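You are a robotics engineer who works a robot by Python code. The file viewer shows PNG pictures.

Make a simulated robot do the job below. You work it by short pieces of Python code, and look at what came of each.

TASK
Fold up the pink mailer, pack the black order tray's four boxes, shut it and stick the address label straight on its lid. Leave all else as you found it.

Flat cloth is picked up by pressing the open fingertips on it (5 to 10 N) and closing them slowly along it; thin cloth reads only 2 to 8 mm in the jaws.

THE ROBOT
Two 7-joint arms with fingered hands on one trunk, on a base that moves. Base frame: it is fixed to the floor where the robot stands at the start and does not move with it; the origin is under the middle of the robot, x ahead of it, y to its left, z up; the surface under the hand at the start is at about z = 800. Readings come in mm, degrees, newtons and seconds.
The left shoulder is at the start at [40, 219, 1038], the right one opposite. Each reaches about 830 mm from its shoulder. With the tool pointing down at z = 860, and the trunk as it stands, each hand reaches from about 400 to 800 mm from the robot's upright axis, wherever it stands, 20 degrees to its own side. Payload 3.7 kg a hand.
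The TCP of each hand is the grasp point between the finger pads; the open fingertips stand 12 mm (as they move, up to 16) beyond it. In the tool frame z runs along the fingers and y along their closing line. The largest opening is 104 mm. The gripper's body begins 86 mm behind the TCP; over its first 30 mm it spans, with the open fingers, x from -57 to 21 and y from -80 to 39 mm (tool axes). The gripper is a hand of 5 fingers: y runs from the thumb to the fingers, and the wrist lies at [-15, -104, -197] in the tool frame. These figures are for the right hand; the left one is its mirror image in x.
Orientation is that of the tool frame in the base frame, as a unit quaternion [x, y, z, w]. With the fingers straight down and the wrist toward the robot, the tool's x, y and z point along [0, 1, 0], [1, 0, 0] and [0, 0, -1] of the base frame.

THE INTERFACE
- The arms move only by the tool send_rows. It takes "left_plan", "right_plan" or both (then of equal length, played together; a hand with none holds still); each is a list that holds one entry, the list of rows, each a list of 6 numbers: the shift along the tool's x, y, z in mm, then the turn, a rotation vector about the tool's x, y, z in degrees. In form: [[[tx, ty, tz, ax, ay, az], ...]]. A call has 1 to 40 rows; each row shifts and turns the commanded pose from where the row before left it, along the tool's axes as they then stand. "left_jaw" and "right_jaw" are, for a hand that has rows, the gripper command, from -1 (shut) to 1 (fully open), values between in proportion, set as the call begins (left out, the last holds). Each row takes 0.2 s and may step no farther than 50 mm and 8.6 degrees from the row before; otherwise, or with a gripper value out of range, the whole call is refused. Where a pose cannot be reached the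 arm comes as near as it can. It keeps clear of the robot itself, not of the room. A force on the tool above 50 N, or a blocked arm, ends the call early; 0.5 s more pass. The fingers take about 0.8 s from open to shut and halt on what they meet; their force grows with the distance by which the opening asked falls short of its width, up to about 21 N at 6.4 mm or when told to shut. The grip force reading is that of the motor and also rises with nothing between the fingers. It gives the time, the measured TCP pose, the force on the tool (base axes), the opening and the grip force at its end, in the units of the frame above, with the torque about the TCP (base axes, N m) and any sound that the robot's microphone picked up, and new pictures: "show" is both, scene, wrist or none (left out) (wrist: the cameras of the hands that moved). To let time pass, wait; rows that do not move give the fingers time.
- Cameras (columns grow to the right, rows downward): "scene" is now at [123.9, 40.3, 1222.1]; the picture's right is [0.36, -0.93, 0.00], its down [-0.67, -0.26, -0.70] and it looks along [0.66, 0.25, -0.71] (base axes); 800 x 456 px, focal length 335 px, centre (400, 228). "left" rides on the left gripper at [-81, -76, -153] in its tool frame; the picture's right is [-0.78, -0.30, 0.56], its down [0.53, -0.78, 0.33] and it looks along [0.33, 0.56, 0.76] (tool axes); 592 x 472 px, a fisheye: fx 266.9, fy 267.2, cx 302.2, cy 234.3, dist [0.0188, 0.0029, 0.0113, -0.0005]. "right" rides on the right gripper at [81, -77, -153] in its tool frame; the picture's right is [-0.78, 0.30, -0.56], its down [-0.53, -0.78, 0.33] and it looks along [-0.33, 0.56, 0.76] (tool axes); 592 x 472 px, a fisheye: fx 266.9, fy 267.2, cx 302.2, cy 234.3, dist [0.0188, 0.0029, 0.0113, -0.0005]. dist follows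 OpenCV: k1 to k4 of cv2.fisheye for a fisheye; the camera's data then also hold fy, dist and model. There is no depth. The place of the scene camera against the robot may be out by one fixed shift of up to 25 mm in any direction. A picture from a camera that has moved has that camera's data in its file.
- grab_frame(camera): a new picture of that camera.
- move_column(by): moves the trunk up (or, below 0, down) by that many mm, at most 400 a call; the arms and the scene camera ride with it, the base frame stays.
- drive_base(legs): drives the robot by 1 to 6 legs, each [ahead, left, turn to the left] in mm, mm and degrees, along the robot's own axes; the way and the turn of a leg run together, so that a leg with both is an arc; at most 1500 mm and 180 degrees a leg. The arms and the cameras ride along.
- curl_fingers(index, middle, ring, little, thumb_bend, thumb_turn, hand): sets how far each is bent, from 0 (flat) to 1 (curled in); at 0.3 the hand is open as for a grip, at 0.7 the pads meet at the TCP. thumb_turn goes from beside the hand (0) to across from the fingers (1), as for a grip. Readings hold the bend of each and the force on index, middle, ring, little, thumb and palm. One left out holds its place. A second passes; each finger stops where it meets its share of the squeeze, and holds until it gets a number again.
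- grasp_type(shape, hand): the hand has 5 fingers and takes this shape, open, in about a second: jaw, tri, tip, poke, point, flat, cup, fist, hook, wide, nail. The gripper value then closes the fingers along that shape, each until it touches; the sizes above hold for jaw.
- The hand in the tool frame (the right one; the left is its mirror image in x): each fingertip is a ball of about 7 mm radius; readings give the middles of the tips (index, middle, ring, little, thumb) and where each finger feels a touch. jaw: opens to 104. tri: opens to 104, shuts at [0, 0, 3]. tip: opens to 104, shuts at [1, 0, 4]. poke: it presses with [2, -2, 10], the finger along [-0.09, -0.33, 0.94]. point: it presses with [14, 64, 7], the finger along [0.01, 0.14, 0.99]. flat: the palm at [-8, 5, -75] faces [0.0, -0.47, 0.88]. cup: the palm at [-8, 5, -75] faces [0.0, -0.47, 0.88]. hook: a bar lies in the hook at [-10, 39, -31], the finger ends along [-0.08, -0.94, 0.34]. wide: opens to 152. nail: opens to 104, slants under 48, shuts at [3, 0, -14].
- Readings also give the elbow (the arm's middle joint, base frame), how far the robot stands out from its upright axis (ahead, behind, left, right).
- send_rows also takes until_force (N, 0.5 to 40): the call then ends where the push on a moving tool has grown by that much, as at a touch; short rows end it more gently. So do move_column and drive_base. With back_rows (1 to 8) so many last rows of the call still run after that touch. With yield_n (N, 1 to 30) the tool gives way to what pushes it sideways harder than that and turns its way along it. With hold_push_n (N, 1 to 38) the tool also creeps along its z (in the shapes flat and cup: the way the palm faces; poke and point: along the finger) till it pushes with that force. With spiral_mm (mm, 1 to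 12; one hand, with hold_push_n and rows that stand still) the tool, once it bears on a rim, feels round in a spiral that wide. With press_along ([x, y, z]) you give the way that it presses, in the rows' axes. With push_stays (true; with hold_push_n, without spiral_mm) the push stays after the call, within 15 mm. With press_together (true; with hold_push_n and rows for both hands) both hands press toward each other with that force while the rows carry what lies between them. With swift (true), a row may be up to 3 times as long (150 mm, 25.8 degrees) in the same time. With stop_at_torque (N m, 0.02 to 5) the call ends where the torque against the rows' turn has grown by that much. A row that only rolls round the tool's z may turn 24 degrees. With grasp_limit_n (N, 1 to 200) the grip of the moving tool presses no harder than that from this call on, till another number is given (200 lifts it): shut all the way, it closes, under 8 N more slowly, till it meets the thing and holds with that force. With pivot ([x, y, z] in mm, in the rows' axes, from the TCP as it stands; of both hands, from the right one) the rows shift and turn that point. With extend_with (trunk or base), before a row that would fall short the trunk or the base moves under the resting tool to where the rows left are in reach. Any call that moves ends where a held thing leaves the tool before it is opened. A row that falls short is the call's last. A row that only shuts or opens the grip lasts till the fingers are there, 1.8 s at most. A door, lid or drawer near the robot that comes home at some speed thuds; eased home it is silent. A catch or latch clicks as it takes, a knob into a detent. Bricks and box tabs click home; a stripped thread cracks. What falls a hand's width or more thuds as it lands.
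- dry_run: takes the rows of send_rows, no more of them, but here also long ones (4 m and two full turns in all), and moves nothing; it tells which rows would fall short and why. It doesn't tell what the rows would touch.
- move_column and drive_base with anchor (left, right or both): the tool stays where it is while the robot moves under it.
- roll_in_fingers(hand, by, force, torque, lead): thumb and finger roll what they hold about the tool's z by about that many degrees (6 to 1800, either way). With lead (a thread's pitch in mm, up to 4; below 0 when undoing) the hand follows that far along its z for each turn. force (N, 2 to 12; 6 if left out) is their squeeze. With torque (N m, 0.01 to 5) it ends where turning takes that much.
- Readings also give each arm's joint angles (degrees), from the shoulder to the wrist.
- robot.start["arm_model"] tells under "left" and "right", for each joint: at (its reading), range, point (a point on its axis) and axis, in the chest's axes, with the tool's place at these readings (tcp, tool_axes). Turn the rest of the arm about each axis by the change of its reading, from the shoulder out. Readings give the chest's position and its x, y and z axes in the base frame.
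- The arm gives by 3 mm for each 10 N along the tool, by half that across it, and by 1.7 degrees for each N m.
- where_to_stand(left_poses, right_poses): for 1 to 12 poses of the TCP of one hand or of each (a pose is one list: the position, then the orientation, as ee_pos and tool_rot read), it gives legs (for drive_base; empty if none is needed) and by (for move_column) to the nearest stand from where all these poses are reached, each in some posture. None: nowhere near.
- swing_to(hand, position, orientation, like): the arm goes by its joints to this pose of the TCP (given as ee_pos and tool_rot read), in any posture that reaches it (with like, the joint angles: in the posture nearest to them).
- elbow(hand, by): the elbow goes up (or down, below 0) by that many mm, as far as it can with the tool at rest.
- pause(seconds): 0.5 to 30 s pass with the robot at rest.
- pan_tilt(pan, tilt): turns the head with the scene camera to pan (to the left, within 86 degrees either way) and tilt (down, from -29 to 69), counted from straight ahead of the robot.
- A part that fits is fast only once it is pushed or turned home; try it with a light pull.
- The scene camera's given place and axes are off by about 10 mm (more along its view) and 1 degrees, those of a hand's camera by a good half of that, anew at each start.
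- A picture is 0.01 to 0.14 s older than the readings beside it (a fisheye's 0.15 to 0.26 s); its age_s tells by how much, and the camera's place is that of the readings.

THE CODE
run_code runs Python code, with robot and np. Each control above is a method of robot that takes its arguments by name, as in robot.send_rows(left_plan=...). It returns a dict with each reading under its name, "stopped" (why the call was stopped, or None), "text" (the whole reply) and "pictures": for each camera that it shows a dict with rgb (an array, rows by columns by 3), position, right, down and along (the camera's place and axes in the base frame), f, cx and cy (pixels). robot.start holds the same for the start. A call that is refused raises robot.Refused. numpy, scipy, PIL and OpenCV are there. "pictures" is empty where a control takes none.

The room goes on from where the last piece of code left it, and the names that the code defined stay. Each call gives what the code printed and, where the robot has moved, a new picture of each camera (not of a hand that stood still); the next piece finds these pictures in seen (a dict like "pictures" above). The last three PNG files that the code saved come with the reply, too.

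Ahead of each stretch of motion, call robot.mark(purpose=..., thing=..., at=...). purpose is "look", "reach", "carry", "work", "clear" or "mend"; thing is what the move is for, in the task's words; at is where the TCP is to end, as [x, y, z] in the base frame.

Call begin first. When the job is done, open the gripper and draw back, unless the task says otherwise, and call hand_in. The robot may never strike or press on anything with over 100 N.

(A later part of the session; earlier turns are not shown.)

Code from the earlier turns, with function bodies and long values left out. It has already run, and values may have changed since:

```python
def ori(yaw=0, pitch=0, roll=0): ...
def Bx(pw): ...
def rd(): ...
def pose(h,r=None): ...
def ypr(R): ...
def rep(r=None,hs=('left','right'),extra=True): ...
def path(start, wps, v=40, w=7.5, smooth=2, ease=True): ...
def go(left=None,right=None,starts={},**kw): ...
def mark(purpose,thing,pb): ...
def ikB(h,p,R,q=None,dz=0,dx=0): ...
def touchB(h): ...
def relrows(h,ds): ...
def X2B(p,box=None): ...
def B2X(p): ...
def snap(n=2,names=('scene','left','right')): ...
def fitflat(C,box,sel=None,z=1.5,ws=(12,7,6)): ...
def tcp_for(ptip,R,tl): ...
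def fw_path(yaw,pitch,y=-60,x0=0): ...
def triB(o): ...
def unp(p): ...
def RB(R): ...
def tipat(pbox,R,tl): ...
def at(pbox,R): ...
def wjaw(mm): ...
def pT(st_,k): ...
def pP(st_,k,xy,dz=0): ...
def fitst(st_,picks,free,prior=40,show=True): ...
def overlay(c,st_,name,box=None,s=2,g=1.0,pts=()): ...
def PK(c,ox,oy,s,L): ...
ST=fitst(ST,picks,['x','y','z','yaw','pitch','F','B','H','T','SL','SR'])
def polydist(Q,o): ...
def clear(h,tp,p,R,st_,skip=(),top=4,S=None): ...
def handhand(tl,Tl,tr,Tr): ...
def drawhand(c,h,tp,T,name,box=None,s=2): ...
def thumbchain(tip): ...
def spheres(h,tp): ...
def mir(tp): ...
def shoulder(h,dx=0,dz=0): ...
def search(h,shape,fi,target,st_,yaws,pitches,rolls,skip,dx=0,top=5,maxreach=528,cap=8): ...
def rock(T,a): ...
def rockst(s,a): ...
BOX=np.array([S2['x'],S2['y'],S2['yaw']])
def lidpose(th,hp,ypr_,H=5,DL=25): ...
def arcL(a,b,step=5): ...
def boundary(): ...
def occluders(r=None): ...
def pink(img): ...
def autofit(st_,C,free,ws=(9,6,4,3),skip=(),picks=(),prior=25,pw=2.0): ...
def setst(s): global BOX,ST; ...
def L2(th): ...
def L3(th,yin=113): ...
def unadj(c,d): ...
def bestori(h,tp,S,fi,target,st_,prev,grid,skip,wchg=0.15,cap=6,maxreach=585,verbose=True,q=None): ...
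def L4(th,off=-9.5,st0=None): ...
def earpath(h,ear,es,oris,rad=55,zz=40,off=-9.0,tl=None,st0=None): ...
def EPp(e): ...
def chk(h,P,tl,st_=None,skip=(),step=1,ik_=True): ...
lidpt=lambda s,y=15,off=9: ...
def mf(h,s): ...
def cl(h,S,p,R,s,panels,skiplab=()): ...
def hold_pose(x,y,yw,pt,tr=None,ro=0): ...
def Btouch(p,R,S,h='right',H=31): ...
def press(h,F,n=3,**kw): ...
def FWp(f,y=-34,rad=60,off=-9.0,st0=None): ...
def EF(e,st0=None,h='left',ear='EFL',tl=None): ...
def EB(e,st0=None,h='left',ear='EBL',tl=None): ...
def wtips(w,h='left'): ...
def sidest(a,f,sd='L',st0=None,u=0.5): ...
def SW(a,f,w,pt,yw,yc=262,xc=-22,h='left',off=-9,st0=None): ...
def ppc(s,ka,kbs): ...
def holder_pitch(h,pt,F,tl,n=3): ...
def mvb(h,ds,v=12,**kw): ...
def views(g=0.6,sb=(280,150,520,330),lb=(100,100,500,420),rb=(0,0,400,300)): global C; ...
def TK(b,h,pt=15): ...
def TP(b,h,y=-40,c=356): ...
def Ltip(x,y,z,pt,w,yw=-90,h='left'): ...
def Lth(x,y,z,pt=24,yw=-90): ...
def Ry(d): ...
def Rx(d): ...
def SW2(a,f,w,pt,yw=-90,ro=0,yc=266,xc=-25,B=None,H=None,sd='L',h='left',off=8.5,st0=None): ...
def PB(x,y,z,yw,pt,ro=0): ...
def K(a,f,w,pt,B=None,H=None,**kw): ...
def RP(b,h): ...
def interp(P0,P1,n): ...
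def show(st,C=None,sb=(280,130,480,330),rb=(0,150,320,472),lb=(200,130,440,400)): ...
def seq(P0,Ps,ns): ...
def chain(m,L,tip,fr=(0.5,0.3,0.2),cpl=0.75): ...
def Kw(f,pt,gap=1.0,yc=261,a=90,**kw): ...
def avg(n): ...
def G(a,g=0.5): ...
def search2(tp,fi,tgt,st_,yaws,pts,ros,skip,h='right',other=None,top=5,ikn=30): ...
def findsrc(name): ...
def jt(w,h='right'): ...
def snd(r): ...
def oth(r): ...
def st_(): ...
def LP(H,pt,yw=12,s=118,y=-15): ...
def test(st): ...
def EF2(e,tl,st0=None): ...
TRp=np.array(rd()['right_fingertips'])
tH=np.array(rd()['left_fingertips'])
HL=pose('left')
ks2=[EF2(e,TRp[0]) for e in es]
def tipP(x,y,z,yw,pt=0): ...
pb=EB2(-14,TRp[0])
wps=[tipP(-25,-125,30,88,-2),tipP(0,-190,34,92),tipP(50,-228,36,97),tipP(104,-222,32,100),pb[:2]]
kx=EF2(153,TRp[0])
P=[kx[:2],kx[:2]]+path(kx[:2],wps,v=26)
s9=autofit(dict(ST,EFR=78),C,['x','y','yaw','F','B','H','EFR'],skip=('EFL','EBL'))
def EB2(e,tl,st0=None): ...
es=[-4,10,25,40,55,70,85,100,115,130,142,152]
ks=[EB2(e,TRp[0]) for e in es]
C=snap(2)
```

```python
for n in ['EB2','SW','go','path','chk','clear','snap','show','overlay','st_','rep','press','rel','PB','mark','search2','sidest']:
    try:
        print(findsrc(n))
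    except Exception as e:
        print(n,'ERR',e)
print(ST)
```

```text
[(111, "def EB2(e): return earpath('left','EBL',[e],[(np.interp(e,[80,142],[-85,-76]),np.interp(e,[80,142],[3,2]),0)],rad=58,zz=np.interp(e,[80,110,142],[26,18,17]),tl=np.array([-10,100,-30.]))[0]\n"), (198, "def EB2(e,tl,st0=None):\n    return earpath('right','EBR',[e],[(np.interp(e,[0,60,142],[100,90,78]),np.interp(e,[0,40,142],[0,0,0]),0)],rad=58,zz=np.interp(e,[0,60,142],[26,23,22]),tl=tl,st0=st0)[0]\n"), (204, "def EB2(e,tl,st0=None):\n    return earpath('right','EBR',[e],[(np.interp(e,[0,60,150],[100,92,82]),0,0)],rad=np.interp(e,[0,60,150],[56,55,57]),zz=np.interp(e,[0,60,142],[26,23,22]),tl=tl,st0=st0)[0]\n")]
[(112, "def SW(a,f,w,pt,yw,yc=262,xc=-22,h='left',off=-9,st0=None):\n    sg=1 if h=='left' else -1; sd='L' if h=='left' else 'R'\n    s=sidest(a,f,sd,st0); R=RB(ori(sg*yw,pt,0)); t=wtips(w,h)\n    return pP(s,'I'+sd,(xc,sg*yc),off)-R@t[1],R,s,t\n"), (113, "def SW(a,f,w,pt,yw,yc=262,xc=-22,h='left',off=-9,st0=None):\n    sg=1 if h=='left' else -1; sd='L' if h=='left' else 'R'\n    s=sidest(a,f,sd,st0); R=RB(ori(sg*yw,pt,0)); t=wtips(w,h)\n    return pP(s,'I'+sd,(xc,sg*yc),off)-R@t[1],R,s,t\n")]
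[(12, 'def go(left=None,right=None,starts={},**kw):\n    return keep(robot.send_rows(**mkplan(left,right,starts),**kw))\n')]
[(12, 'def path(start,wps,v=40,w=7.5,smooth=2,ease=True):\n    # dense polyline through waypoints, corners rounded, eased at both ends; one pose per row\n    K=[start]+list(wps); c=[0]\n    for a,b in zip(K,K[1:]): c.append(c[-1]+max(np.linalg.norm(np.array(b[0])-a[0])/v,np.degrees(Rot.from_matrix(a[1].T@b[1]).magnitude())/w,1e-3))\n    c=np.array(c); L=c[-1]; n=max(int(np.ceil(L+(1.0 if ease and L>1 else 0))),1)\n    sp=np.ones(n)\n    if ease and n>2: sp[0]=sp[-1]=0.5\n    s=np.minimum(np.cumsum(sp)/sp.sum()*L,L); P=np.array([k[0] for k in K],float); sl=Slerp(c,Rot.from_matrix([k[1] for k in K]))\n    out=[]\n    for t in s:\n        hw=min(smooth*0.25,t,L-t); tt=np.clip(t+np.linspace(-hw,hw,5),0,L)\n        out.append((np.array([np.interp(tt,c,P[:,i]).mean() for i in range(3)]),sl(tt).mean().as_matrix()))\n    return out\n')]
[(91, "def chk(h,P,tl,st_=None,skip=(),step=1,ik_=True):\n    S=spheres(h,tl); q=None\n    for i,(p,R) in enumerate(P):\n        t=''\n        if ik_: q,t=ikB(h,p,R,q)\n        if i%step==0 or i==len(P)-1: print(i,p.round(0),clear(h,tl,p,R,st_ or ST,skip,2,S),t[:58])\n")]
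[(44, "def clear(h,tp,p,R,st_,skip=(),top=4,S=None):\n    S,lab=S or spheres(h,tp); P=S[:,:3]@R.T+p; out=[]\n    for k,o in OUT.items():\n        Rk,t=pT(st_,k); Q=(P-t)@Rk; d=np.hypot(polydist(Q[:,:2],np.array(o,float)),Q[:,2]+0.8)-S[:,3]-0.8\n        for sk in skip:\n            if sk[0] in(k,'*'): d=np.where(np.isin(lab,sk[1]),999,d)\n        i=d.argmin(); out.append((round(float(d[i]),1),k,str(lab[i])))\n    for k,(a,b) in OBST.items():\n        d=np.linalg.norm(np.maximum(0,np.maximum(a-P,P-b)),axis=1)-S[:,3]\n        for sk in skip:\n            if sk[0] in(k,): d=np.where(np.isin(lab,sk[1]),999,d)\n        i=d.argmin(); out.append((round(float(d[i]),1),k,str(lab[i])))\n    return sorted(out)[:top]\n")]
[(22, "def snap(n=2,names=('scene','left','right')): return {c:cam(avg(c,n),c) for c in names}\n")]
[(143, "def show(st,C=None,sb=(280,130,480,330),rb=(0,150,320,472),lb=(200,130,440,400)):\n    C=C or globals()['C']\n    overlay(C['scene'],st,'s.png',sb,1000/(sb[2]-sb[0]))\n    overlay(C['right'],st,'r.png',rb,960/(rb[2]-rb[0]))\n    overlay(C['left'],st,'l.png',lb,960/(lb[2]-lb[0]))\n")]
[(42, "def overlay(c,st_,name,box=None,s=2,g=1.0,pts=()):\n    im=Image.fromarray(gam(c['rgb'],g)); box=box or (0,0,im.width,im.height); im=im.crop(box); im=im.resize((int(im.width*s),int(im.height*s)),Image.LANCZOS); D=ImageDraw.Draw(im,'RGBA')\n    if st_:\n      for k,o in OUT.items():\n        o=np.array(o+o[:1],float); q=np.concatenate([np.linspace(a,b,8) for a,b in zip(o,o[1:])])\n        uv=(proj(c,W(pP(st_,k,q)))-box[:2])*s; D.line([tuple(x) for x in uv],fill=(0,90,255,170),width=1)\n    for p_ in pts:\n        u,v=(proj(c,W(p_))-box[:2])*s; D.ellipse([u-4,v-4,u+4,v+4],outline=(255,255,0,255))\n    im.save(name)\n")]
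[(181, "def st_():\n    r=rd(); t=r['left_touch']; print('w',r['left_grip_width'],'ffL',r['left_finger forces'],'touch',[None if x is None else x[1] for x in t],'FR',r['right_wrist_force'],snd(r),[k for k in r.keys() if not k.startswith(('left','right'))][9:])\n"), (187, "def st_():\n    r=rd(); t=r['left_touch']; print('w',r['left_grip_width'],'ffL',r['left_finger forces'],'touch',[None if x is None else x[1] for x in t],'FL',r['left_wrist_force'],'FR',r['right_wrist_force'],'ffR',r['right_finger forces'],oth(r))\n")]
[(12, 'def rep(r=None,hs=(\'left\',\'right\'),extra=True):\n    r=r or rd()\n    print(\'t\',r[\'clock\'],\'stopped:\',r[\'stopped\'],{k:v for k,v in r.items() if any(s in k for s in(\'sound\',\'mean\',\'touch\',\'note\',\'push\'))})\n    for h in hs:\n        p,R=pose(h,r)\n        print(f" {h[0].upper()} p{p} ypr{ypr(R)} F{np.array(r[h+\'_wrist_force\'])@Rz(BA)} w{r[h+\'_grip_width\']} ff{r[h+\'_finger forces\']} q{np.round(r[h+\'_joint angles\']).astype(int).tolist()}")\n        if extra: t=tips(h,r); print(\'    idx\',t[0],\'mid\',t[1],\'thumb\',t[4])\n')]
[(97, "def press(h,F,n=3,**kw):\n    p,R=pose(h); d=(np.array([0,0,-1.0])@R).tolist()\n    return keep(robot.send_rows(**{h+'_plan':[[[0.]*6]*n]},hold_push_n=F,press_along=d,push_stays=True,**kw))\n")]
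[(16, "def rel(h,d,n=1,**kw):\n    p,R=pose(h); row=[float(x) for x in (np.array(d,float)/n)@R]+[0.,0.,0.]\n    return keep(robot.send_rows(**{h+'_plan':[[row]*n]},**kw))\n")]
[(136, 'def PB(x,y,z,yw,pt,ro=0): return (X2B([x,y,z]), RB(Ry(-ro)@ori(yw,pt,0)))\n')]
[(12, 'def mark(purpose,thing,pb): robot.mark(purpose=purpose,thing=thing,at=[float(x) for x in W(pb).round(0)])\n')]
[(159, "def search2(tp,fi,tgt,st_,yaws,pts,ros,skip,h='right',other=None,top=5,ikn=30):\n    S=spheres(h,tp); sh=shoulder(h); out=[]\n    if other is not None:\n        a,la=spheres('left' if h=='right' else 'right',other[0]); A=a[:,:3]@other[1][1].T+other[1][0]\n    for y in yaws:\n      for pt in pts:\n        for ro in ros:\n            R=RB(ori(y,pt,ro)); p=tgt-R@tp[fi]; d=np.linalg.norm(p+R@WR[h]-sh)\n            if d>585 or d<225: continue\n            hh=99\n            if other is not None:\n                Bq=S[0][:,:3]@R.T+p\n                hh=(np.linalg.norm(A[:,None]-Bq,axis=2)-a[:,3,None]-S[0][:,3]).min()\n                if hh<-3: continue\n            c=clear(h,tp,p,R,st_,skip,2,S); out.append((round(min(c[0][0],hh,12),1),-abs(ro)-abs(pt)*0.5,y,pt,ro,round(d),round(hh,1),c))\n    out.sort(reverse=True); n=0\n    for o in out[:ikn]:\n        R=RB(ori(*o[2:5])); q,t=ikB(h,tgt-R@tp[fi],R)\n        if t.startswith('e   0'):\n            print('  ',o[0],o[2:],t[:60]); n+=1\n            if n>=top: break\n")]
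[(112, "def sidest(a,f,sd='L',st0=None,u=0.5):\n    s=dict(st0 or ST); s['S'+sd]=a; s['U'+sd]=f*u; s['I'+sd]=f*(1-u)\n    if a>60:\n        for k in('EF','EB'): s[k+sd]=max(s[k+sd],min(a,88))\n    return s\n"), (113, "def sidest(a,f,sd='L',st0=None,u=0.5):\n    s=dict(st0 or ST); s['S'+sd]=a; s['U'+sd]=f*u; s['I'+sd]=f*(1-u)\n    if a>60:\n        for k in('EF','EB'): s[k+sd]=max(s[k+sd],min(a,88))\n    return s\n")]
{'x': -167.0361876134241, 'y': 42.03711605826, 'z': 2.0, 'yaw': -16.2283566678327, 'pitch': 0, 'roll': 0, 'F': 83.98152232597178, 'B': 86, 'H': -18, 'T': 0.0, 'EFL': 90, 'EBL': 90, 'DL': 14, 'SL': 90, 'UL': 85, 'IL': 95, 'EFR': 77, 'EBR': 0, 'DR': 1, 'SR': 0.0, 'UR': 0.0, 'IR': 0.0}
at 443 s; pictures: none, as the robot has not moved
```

```python
ST['EBR']=75
C=snap(2)
rep()
overlay(C['scene'],ST,'s.png',(250,100,560,380),3.2)
overlay(C['right'],ST,'r.png',None,1.6)
overlay(C['left'],ST,'l.png',None,1.6)
for n in ['earpath','spheres','ori','mkplan','ikB','wtips','wjaw','jaw','handhand','SW2','pT','fitst','PK','autofit']:
    print(findsrc(n)[-1][1])
```

```text
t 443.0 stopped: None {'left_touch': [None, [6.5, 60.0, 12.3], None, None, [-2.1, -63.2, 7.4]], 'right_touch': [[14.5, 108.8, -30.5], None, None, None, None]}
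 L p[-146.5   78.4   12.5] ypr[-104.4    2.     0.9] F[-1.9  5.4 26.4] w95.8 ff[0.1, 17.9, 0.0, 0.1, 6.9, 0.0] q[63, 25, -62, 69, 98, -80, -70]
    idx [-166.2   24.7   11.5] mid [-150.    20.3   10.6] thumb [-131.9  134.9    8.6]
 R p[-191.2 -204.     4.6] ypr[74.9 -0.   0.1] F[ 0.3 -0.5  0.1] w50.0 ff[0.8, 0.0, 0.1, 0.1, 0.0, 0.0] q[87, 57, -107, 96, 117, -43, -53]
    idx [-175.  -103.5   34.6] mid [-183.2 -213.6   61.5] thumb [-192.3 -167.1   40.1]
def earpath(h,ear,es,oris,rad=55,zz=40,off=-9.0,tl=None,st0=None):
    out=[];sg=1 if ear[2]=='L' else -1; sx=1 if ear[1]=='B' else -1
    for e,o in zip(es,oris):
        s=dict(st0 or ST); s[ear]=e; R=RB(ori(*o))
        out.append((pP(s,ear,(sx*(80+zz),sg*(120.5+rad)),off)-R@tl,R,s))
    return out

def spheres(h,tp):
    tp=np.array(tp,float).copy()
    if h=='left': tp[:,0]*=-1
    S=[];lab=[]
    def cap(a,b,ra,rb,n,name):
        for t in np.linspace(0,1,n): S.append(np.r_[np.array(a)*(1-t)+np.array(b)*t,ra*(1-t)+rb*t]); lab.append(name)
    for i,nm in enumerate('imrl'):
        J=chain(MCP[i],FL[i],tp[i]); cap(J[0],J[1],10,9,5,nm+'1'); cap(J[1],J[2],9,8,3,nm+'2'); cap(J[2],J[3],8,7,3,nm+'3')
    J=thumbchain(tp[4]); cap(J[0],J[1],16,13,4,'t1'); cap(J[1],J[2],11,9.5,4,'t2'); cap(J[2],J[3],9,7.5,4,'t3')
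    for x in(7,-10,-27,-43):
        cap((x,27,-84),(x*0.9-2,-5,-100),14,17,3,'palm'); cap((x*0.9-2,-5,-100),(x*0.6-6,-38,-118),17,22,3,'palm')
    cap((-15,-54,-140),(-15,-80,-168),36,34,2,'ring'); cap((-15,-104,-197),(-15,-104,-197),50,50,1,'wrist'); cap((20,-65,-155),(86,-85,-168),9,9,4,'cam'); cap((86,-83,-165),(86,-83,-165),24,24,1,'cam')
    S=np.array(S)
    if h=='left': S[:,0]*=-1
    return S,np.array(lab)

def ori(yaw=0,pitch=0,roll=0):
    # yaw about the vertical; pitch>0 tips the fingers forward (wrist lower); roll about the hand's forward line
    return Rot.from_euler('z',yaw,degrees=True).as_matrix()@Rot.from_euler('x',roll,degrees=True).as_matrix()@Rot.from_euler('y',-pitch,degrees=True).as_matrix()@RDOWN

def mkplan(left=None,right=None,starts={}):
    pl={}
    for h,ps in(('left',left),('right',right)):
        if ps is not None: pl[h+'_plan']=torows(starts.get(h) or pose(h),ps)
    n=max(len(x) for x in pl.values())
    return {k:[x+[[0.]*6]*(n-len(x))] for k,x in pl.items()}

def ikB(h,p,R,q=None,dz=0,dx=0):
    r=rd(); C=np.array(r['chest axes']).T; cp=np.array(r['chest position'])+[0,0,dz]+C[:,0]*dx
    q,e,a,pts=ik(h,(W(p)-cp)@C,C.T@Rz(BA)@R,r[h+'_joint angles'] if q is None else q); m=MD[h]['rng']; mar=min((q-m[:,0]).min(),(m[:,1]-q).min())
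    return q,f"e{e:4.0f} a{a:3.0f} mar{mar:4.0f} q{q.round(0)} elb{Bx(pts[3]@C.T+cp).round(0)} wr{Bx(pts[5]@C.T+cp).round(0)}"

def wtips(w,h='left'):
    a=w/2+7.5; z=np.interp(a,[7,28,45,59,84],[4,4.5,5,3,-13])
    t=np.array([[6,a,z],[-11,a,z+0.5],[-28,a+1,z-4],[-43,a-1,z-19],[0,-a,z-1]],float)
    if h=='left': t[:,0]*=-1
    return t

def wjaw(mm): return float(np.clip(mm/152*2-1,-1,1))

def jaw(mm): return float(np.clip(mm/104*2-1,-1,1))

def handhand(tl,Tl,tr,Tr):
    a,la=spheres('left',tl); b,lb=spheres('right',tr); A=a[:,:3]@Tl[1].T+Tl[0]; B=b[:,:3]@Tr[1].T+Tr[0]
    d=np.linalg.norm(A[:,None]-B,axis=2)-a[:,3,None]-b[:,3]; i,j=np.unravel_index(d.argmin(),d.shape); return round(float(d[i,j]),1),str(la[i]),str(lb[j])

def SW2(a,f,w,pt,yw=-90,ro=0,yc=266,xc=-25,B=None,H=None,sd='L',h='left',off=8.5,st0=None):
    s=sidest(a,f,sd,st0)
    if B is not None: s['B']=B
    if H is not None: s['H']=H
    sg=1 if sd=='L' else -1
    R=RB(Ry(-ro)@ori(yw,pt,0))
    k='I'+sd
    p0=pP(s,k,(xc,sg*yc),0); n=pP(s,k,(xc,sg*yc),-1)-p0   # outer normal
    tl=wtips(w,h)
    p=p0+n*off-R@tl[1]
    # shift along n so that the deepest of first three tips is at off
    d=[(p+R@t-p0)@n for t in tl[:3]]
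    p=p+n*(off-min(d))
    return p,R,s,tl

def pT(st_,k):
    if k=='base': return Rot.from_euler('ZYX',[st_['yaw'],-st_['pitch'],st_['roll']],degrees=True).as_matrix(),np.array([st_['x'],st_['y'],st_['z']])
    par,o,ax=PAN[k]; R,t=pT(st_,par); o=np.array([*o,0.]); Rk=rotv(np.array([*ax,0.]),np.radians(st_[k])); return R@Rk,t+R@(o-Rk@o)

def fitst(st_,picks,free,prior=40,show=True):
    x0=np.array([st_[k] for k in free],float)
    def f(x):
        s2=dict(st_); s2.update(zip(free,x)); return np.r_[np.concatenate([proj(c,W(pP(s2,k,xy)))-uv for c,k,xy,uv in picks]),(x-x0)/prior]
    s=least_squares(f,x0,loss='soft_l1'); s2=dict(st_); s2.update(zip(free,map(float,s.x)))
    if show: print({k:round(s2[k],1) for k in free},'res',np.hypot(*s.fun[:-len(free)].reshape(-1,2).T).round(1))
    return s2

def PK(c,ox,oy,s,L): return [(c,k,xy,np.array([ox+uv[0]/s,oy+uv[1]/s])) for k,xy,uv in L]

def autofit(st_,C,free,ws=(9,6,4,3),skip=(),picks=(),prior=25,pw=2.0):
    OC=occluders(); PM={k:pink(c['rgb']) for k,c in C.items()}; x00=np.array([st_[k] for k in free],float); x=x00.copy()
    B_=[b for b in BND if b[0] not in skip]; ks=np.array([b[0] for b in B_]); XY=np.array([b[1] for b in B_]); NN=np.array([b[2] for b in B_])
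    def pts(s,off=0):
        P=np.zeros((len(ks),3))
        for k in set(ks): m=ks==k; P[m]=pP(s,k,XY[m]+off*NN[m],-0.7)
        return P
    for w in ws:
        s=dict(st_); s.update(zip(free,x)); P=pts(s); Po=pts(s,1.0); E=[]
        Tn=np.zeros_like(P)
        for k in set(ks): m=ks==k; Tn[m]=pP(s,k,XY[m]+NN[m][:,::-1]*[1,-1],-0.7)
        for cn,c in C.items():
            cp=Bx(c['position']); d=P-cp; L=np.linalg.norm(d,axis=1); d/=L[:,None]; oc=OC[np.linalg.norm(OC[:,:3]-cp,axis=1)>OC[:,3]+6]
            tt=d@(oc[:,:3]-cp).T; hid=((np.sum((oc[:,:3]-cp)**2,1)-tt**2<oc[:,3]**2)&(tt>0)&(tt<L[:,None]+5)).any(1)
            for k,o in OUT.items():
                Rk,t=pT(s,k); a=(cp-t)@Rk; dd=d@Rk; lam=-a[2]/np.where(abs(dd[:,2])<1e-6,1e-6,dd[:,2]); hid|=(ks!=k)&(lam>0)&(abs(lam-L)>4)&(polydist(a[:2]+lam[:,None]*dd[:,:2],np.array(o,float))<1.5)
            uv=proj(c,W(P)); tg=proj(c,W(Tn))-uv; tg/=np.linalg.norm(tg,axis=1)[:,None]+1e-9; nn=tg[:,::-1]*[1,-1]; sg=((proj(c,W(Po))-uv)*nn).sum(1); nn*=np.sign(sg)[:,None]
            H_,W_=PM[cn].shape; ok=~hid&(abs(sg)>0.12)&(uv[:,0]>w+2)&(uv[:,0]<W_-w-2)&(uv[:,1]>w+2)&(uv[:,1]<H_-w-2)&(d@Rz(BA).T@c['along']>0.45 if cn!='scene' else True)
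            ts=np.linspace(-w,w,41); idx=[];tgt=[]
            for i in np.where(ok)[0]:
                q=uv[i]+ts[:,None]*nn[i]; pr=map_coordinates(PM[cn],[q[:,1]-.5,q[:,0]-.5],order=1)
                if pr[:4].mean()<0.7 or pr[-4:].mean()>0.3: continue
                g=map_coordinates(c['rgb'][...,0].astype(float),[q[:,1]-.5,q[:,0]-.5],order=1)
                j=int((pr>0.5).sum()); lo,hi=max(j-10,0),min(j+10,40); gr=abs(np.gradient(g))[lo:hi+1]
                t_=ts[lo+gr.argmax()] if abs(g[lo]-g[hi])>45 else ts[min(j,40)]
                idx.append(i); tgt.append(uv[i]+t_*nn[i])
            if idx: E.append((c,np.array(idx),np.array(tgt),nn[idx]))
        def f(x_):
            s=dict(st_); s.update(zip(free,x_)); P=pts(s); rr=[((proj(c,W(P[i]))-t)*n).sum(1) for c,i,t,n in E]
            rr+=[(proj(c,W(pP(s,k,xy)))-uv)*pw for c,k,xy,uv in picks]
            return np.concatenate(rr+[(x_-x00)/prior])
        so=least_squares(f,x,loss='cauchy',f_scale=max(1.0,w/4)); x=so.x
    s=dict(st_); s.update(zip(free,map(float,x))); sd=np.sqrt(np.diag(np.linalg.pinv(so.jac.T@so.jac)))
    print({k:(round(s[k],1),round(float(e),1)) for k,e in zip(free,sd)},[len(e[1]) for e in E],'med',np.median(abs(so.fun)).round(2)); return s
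at 444 s; pictures: s.png, r.png, l.png
```

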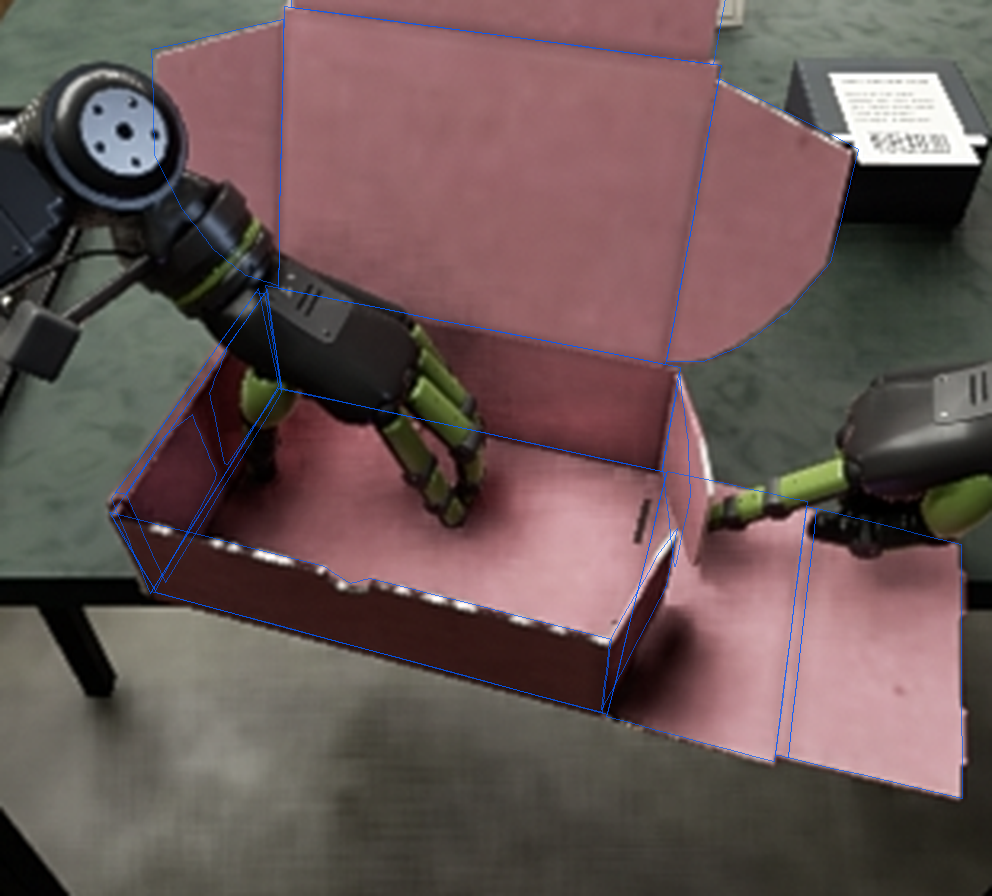

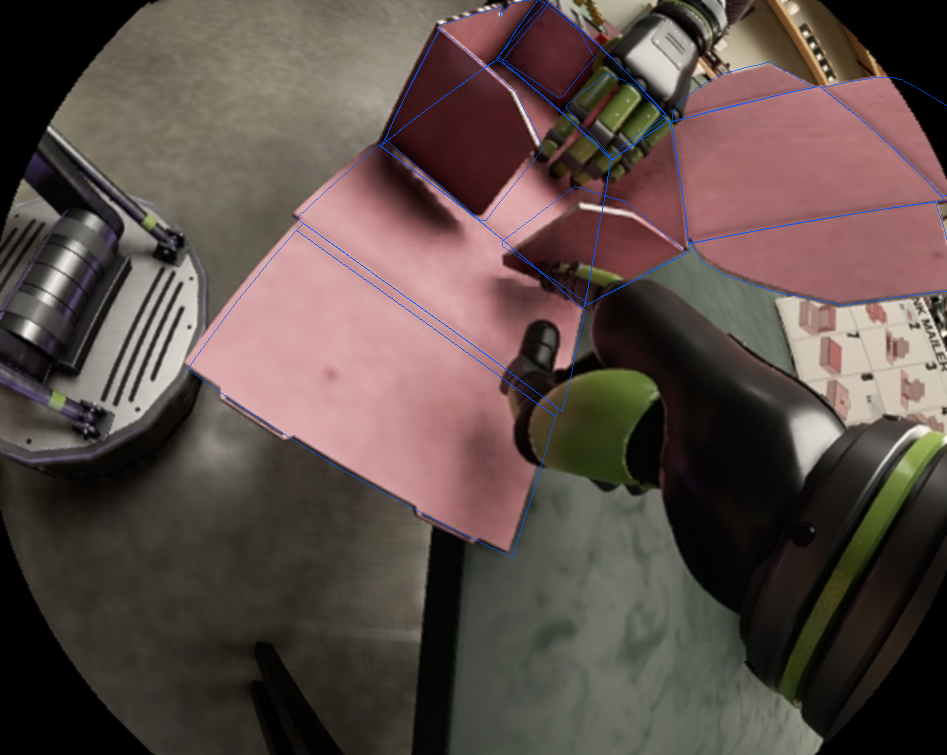

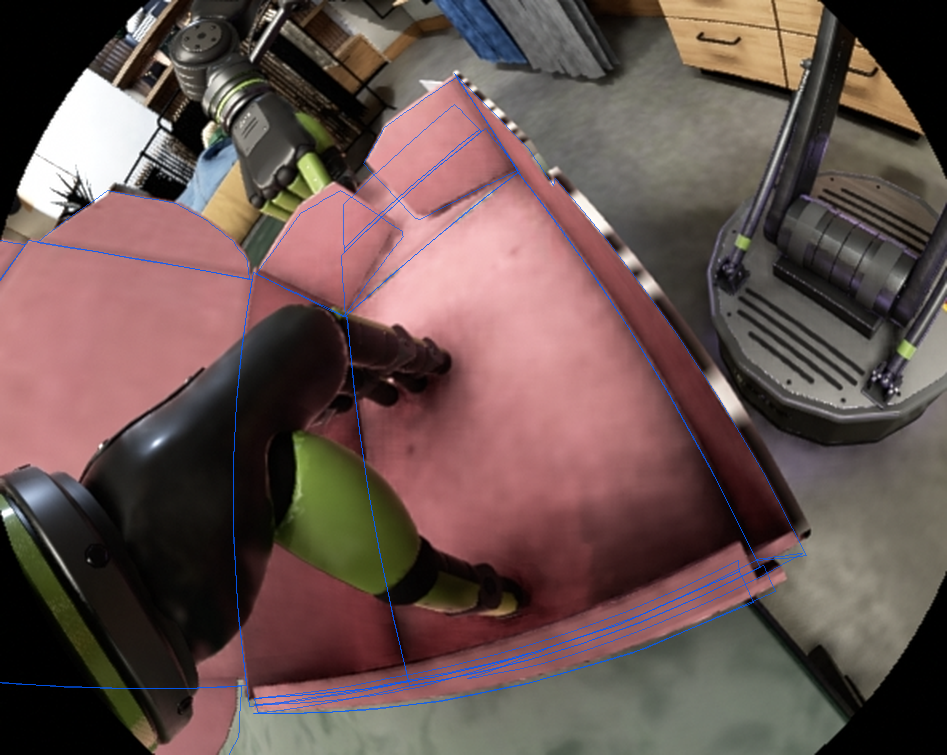

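```python
print(len(ks))
for k in ks[5:]:
    p,R,s=k
    print(s['EBR'],p.round(0),ypr(R),clear('right',TRp,p,R,s,[('EBR',['i3'])],3),handhand(tH,pose('left'),TRp,(p,R)),ikB('right',p,R)[1][:50])
print(pose('right')[0],ks[5][0])
```

```text
12
70 [-190. -205.    4.] [74.7 -0.   0. ] [(11.2, 'EBR', 'i2'), (18.2, 'IR', 't2'), (19.2, 'SR', 'i3')] (111.8, 'm2', 'i3') e   0 a  0 mar  49 q[ 61.  57. -72.  95. 100. -57.
85 [-195. -190.    4.] [73. -0.  0.] [(11.8, 'EBR', 'i2'), (18.5, 'IR', 't2'), (19.4, 'SR', 'i3')] (97.9, 'm2', 'i3') e   0 a  0 mar  46 q[ 62.  56. -74.  98.  97. -55.
100 [-195. -175.    4.] [71.3 -0.   0. ] [(11.9, 'EBR', 'i2'), (18.4, 'SR', 't2'), (18.4, 'UR', 't2')] (83.2, 'm2', 'i3') e   0 a  0 mar  44 q[ 63.  55. -75. 100.  95. -53.
115 [-192. -161.    4.] [69.7 -0.   0. ] [(11.2, 'EBR', 'i2'), (18.1, 'SR', 't2'), (18.3, 'DR', 'palm')] (68.5, 'm2', 'i3') e   0 a  0 mar  44 q[ 64.  54. -76. 100.  92. -52.
130 [-186. -148.    3.] [68. -0.  0.] [(7.8, 'DR', 'palm'), (9.9, 'EBR', 'i2'), (17.5, 'SR', 't2')] (55.3, 'm2', 'i3') e   0 a  0 mar  45 q[ 65.  52. -77.  99.  90. -51.
142 [-178. -140.    2.] [66.7 -0.   0. ] [(0.3, 'DR', 'palm'), (8.4, 'EBR', 'i2'), (16.9, 'SR', 't2')] (47.3, 'm2', 'i3') e   0 a  0 mar  46 q[ 65.  50. -78.  98.  88. -51.
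152 [-171. -135.    2.] [65.8 -0.   0. ] [(-4.1, 'DR', 'palm'), (6.9, 'EBR', 'i2'), (14.8, 'B', 'palm')] (43.1, 'r2', 'i3') e   0 a  0 mar  47 q[ 66.  48. -78.  97.  87. -51.
[-191.2 -204.     4.6] [-190.3 -205.2    3.8]
at 444 s; pictures: none, as the robot has not moved
```

```python
def EB3(e,hd):
    return earpath('right','EBR',[e],[(hd,0,0)],rad=np.interp(e,[0,60,150],[56,55,57]),zz=np.interp(e,[0,60,142],[26,23,22]),tl=TRp[0])[0]
k2=[EB3(e,hd) for e,hd in [(85,88),(100,85),(115,81),(130,77),(142,74),(152,73)]]
for p,R,s in k2:
    print(s['EBR'],p.round(0),B2X(p).round(0),clear('right',TRp,p,R,s,[('EBR',['i3'])],3),handhand(tH,pose('left'),TRp,(p,R)),ikB('right',p,R)[1][:50])
print(findsrc('X2B')[-1][1]); print(findsrc('RB')[-1][1])
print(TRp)
```

```text
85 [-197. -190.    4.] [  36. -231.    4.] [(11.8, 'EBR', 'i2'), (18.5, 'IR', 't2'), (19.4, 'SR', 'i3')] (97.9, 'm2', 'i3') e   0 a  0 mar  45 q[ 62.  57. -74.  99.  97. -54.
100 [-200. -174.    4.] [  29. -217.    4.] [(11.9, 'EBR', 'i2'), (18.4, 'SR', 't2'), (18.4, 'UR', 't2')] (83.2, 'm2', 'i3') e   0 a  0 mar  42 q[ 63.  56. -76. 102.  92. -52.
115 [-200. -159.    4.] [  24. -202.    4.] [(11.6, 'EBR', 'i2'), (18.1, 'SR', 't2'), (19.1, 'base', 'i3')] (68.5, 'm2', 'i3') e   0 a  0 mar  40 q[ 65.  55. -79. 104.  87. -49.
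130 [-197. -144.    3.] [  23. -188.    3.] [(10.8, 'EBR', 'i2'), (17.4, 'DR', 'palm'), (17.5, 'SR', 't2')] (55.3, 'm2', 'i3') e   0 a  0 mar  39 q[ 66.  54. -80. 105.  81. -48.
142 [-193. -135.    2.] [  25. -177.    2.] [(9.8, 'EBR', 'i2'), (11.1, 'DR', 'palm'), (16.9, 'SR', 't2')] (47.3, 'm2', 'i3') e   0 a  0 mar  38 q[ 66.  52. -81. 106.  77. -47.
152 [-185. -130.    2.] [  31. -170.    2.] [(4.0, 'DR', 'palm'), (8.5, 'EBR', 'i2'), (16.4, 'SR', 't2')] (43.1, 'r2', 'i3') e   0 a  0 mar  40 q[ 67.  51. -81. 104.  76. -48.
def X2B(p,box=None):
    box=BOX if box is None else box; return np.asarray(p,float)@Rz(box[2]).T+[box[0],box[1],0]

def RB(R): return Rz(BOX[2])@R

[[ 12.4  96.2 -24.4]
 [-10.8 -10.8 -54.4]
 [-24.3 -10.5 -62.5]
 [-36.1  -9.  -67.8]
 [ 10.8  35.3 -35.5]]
at 444 s; pictures: none, as the robot has not moved
```

```python
print(BOX)
mark('work','back-right ear of the pink mailer',k2[-1][0])
r=go(right=path(ks[5][:2],[k[:2] for k in k2],v=14),starts={'right':ks[5][:2]})
rep(r,hs=('right',)); print(oth(r))
keys=[(-10,0,152,60,76),(20,8,152,56,80),(45,12,152,50,85),(68,11,152,46,88),(90,15,152,42,90),(90,42,130,38,90),(90,68,112,34,90),(90,96,80,28,90),(90,150,32,4,90)]
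S1=dict(ST); S1['EBR']=77
for a,f,w,pt,yw in keys:
    p,R,s,t=SW(a,f,w,pt,-yw,xc=-28,h='right',st0=S1)
    print(a,f,w,B2X(p).round(0),p.round(0),ypr(R),'mid',B2X(p+R@t[1]).round(0),'th',B2X(p+R@t[4]).round(0),clear('right',t,p,R,s,[],3))
```

```text
[-167.    42.   -16.2]
t 445.5 stopped: None {'left_touch': [None, [7.1, 60.6, 10.6], None, None, [-2.1, -62.7, 7.1]], 'right_touch': [[2.5, 100.2, -18.3], None, None, None, None]}
 R p[-187.  -128.2    2.6] ypr[57.1  0.2  0.2] F[-1.6 -0.9 -0.3] w43.0 ff[0.9, 0.0, 0.0, 0.0, 0.0, 0.1] q[92, 49, -116, 105, 86, -29, 0]
    idx [-142.7  -47.5   21.8] mid [-182.4 -140.    59.4] thumb [-176.8  -92.9   38.2]
[]
-10 0 152 [ -46. -286. -109.] [-291. -220. -109.] [59.8 60.   0. ] mid [ -28. -258.  -31.] th [ -59. -338. -175.] [(-8.3, 'IR', 'r3'), (40.2, 'table', 'l3'), (42.3, 'UR', 'i3')]
20 8 152 [ -45. -289.  -27.] [-291. -223.  -27.] [63.8 56.   0. ] mid [ -28. -255.   49.] th [ -55. -346.  -89.] [(-4.0, 'IR', 'm2'), (43.6, 'UR', 'i3'), (49.3, 'SR', 'i3')]
45 12 152 [ -43. -263.   31.] [-282. -199.   31.] [68.8 50.   0. ] mid [ -28. -220.  102.] th [ -48. -327.  -25.] [(-0.7, 'IR', 'i3'), (45.4, 'UR', 'i3'), (51.2, 'SR', 'i3')]
68 11 152 [ -41. -223.   63.] [-268. -160.   63.] [71.8 46.   0. ] mid [ -28. -174.  132.] th [ -43. -291.   13.] [(0.1, 'IR', 'i3'), (45.9, 'UR', 'm3'), (51.7, 'SR', 'm3')]
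90 15 152 [ -39. -172.   76.] [-252. -112.   76.] [73.8 42.   0. ] mid [ -28. -118.  141.] th [ -39. -243.   30.] [(0.4, 'IR', 'm3'), (45.9, 'UR', 'm3'), (51.7, 'SR', 'm3')]
90 42 130 [ -39. -147.   84.] [-245.  -88.   84.] [73.8 38.   0. ] mid [-28. -93. 133.] th [ -39. -208.   44.] [(0.4, 'IR', 'm3'), (46.1, 'UR', 'm3'), (52.0, 'SR', 'm3')]
90 68 112 [ -39. -128.   80.] [-240.  -70.   80.] [73.8 34.   0. ] mid [-28. -75. 115.] th [ -39. -181.   45.] [(0.4, 'IR', 'm3'), (44.1, 'UR', 'i2'), (48.1, 'SR', 't3')]
90 96 80 [ -39. -110.   71.] [-235.  -53.   71.] [73.8 28.   0. ] mid [-28. -66.  89.] th [ -39. -150.   46.] [(0.4, 'IR', 'm3'), (17.6, 'SR', 't3'), (19.0, 'EFR', 't3')]
90 150 32 [ -39. -107.   45.] [-235.  -50.   45.] [73.8  4.   0. ] mid [-28. -84.  42.] th [ -39. -131.   40.] [(-1.9, 'SR', 't3'), (-0.5, 'EFR', 't3'), (0.4, 'IR', 'm3')]
at 446 s; pictures: scene, right
```

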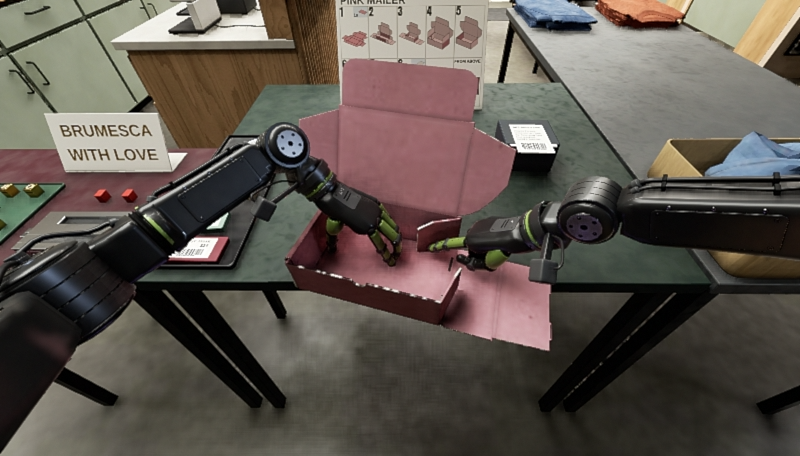

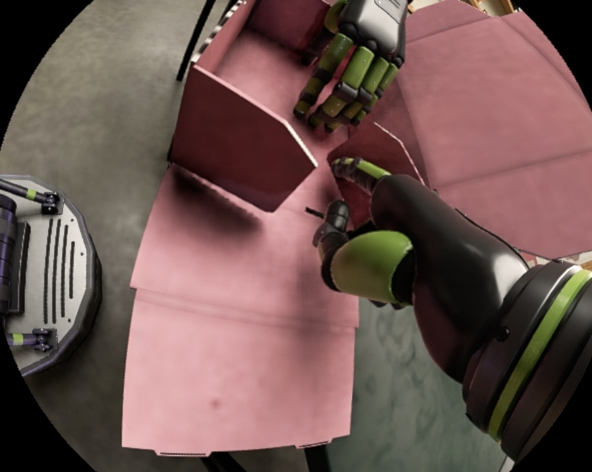

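```python
import inspect, linecache
print(findsrc('findsrc'))
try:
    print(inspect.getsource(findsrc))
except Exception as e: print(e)
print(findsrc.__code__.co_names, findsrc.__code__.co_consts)
print([k for k in rd().keys() if k.startswith('right')])
```

```text
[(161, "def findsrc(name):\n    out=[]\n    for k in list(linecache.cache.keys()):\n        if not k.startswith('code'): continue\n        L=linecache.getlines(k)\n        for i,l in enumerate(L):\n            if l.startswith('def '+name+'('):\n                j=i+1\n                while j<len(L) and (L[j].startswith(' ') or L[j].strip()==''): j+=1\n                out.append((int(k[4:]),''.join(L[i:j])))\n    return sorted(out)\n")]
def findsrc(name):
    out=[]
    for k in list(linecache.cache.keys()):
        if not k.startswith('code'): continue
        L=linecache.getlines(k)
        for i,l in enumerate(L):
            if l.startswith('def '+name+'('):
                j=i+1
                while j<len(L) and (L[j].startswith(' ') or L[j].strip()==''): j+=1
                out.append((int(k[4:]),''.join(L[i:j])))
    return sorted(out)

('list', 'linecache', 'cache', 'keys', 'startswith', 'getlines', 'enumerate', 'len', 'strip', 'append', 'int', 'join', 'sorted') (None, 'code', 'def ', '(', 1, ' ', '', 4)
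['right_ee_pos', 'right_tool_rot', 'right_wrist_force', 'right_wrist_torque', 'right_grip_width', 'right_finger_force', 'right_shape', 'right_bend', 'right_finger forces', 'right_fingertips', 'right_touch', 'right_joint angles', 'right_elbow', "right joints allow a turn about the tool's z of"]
at 446 s; pictures: none, as the robot has not moved
```

```python
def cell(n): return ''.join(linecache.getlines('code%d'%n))
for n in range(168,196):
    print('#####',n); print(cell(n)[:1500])
r=rd(); print(r['right_shape'],r['right_bend'],r['left_shape'],r['left_bend'])
```

```text
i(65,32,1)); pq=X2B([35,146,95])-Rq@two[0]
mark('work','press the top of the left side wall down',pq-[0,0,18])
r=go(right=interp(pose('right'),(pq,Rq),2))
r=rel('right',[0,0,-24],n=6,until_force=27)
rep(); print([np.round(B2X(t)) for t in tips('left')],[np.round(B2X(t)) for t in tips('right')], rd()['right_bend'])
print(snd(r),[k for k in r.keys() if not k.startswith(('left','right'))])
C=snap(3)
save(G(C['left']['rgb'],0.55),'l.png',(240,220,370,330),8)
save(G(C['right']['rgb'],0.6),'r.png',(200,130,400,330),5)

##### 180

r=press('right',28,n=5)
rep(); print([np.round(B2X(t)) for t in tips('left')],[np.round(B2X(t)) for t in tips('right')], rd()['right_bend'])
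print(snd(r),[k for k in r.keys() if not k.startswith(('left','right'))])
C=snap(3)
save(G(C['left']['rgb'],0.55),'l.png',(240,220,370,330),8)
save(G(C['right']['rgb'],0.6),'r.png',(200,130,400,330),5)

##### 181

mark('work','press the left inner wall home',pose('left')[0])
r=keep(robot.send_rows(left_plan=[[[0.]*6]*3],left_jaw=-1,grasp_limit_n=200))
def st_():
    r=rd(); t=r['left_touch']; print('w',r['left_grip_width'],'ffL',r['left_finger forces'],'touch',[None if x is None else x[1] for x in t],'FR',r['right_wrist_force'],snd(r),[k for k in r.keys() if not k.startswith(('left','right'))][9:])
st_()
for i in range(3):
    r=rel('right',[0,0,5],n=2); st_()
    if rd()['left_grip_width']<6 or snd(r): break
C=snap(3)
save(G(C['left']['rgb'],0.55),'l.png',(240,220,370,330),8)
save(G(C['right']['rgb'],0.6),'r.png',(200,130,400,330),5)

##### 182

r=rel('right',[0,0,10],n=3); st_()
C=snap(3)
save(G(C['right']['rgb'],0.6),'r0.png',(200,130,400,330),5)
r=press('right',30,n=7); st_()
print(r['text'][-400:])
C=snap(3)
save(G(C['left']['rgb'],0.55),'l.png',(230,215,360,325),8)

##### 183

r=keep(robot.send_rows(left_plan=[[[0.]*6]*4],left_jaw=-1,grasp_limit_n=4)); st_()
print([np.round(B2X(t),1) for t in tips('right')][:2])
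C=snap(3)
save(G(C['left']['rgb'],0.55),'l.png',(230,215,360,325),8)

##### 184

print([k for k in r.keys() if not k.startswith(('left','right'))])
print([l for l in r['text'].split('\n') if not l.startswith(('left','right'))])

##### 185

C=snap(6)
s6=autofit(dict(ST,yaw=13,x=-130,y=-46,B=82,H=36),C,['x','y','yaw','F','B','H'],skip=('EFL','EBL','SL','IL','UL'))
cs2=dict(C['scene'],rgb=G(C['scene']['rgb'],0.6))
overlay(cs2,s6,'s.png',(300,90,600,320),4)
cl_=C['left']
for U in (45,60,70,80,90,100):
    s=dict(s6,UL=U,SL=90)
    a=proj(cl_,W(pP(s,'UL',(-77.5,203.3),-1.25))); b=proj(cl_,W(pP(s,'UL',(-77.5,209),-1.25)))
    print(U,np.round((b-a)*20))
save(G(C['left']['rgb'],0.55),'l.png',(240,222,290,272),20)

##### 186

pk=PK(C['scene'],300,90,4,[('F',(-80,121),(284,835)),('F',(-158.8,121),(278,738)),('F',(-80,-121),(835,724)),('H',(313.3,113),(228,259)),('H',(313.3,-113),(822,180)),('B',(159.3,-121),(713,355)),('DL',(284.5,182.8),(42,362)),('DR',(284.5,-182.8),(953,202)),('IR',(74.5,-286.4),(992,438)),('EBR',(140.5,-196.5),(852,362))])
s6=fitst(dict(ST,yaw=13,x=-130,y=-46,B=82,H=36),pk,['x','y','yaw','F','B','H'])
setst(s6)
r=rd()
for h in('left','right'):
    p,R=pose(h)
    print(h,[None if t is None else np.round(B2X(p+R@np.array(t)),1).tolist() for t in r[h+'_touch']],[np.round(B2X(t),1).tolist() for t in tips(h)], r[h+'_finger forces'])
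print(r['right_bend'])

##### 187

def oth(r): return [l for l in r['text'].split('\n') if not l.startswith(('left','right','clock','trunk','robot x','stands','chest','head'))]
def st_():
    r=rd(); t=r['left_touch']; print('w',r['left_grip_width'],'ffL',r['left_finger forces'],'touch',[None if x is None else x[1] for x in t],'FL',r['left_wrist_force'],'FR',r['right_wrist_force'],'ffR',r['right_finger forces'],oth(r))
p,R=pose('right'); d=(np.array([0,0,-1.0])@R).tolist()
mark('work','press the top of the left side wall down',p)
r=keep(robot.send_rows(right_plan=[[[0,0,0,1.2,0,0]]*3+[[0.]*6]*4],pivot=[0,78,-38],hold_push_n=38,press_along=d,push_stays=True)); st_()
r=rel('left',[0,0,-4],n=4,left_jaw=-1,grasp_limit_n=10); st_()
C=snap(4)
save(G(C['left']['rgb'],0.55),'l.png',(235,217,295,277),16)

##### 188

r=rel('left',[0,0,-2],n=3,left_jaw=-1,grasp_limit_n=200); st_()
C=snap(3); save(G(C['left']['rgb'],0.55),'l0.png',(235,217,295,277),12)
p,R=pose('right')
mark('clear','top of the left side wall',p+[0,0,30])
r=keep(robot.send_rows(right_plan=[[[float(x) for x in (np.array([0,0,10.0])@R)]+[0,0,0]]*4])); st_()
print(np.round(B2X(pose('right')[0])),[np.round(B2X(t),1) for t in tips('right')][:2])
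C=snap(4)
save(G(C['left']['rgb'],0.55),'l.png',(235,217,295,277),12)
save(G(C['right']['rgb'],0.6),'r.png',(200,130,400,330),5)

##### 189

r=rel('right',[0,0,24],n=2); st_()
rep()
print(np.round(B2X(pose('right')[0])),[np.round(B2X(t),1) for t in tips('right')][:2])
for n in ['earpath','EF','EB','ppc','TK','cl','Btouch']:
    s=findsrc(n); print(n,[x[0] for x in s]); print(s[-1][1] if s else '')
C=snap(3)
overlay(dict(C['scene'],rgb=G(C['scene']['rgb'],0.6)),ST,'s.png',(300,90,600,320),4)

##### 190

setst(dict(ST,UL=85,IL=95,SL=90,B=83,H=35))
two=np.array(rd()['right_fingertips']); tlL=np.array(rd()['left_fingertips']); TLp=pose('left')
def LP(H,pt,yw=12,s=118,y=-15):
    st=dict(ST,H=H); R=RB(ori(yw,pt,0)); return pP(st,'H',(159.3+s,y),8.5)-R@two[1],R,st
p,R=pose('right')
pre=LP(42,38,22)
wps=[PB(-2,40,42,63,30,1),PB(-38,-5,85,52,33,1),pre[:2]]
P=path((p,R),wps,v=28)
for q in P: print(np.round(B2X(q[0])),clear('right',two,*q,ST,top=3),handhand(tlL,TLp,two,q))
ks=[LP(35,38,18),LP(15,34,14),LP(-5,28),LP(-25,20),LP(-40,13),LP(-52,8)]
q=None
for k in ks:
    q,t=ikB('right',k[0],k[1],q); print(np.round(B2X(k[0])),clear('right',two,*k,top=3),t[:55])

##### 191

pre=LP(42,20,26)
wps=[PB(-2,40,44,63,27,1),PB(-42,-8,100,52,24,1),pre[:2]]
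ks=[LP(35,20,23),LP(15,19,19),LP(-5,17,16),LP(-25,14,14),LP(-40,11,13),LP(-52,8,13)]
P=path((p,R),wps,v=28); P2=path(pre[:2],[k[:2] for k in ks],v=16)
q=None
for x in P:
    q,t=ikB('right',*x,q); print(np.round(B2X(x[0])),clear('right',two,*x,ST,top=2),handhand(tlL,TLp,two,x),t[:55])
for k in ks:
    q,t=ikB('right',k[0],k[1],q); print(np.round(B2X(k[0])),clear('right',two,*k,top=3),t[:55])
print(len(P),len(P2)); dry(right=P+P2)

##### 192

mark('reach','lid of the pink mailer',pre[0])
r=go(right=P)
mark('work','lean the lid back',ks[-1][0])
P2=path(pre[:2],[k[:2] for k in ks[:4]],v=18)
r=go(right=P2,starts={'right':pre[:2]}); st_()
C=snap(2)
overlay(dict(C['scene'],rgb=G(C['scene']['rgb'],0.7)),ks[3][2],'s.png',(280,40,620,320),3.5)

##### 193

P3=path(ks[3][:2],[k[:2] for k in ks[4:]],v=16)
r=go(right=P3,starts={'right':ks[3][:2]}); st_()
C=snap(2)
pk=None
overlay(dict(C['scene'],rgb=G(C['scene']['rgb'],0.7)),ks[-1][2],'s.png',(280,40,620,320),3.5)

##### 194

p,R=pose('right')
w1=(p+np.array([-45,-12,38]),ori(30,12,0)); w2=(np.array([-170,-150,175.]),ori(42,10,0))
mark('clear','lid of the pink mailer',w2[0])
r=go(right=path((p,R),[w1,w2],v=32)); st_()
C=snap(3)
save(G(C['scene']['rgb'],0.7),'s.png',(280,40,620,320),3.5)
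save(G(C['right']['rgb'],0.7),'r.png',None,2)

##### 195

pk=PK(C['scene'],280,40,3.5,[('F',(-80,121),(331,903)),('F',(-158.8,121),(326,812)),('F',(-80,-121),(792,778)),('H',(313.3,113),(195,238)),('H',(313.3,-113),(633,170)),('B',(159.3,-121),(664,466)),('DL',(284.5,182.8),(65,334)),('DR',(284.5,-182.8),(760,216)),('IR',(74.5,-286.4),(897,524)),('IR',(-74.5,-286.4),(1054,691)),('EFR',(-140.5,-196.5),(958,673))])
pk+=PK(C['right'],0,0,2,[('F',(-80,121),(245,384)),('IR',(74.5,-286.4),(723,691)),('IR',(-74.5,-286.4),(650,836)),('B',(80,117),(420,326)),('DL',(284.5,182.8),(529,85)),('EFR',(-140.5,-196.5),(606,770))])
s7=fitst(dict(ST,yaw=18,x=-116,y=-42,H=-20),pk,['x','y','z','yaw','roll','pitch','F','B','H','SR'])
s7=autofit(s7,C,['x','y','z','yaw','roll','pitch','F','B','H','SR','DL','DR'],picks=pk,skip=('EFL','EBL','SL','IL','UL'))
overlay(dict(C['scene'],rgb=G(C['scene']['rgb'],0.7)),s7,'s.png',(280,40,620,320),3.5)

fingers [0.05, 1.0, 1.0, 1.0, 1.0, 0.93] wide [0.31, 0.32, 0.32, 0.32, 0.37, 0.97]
at 446 s; pictures: none, as the robot has not moved
```

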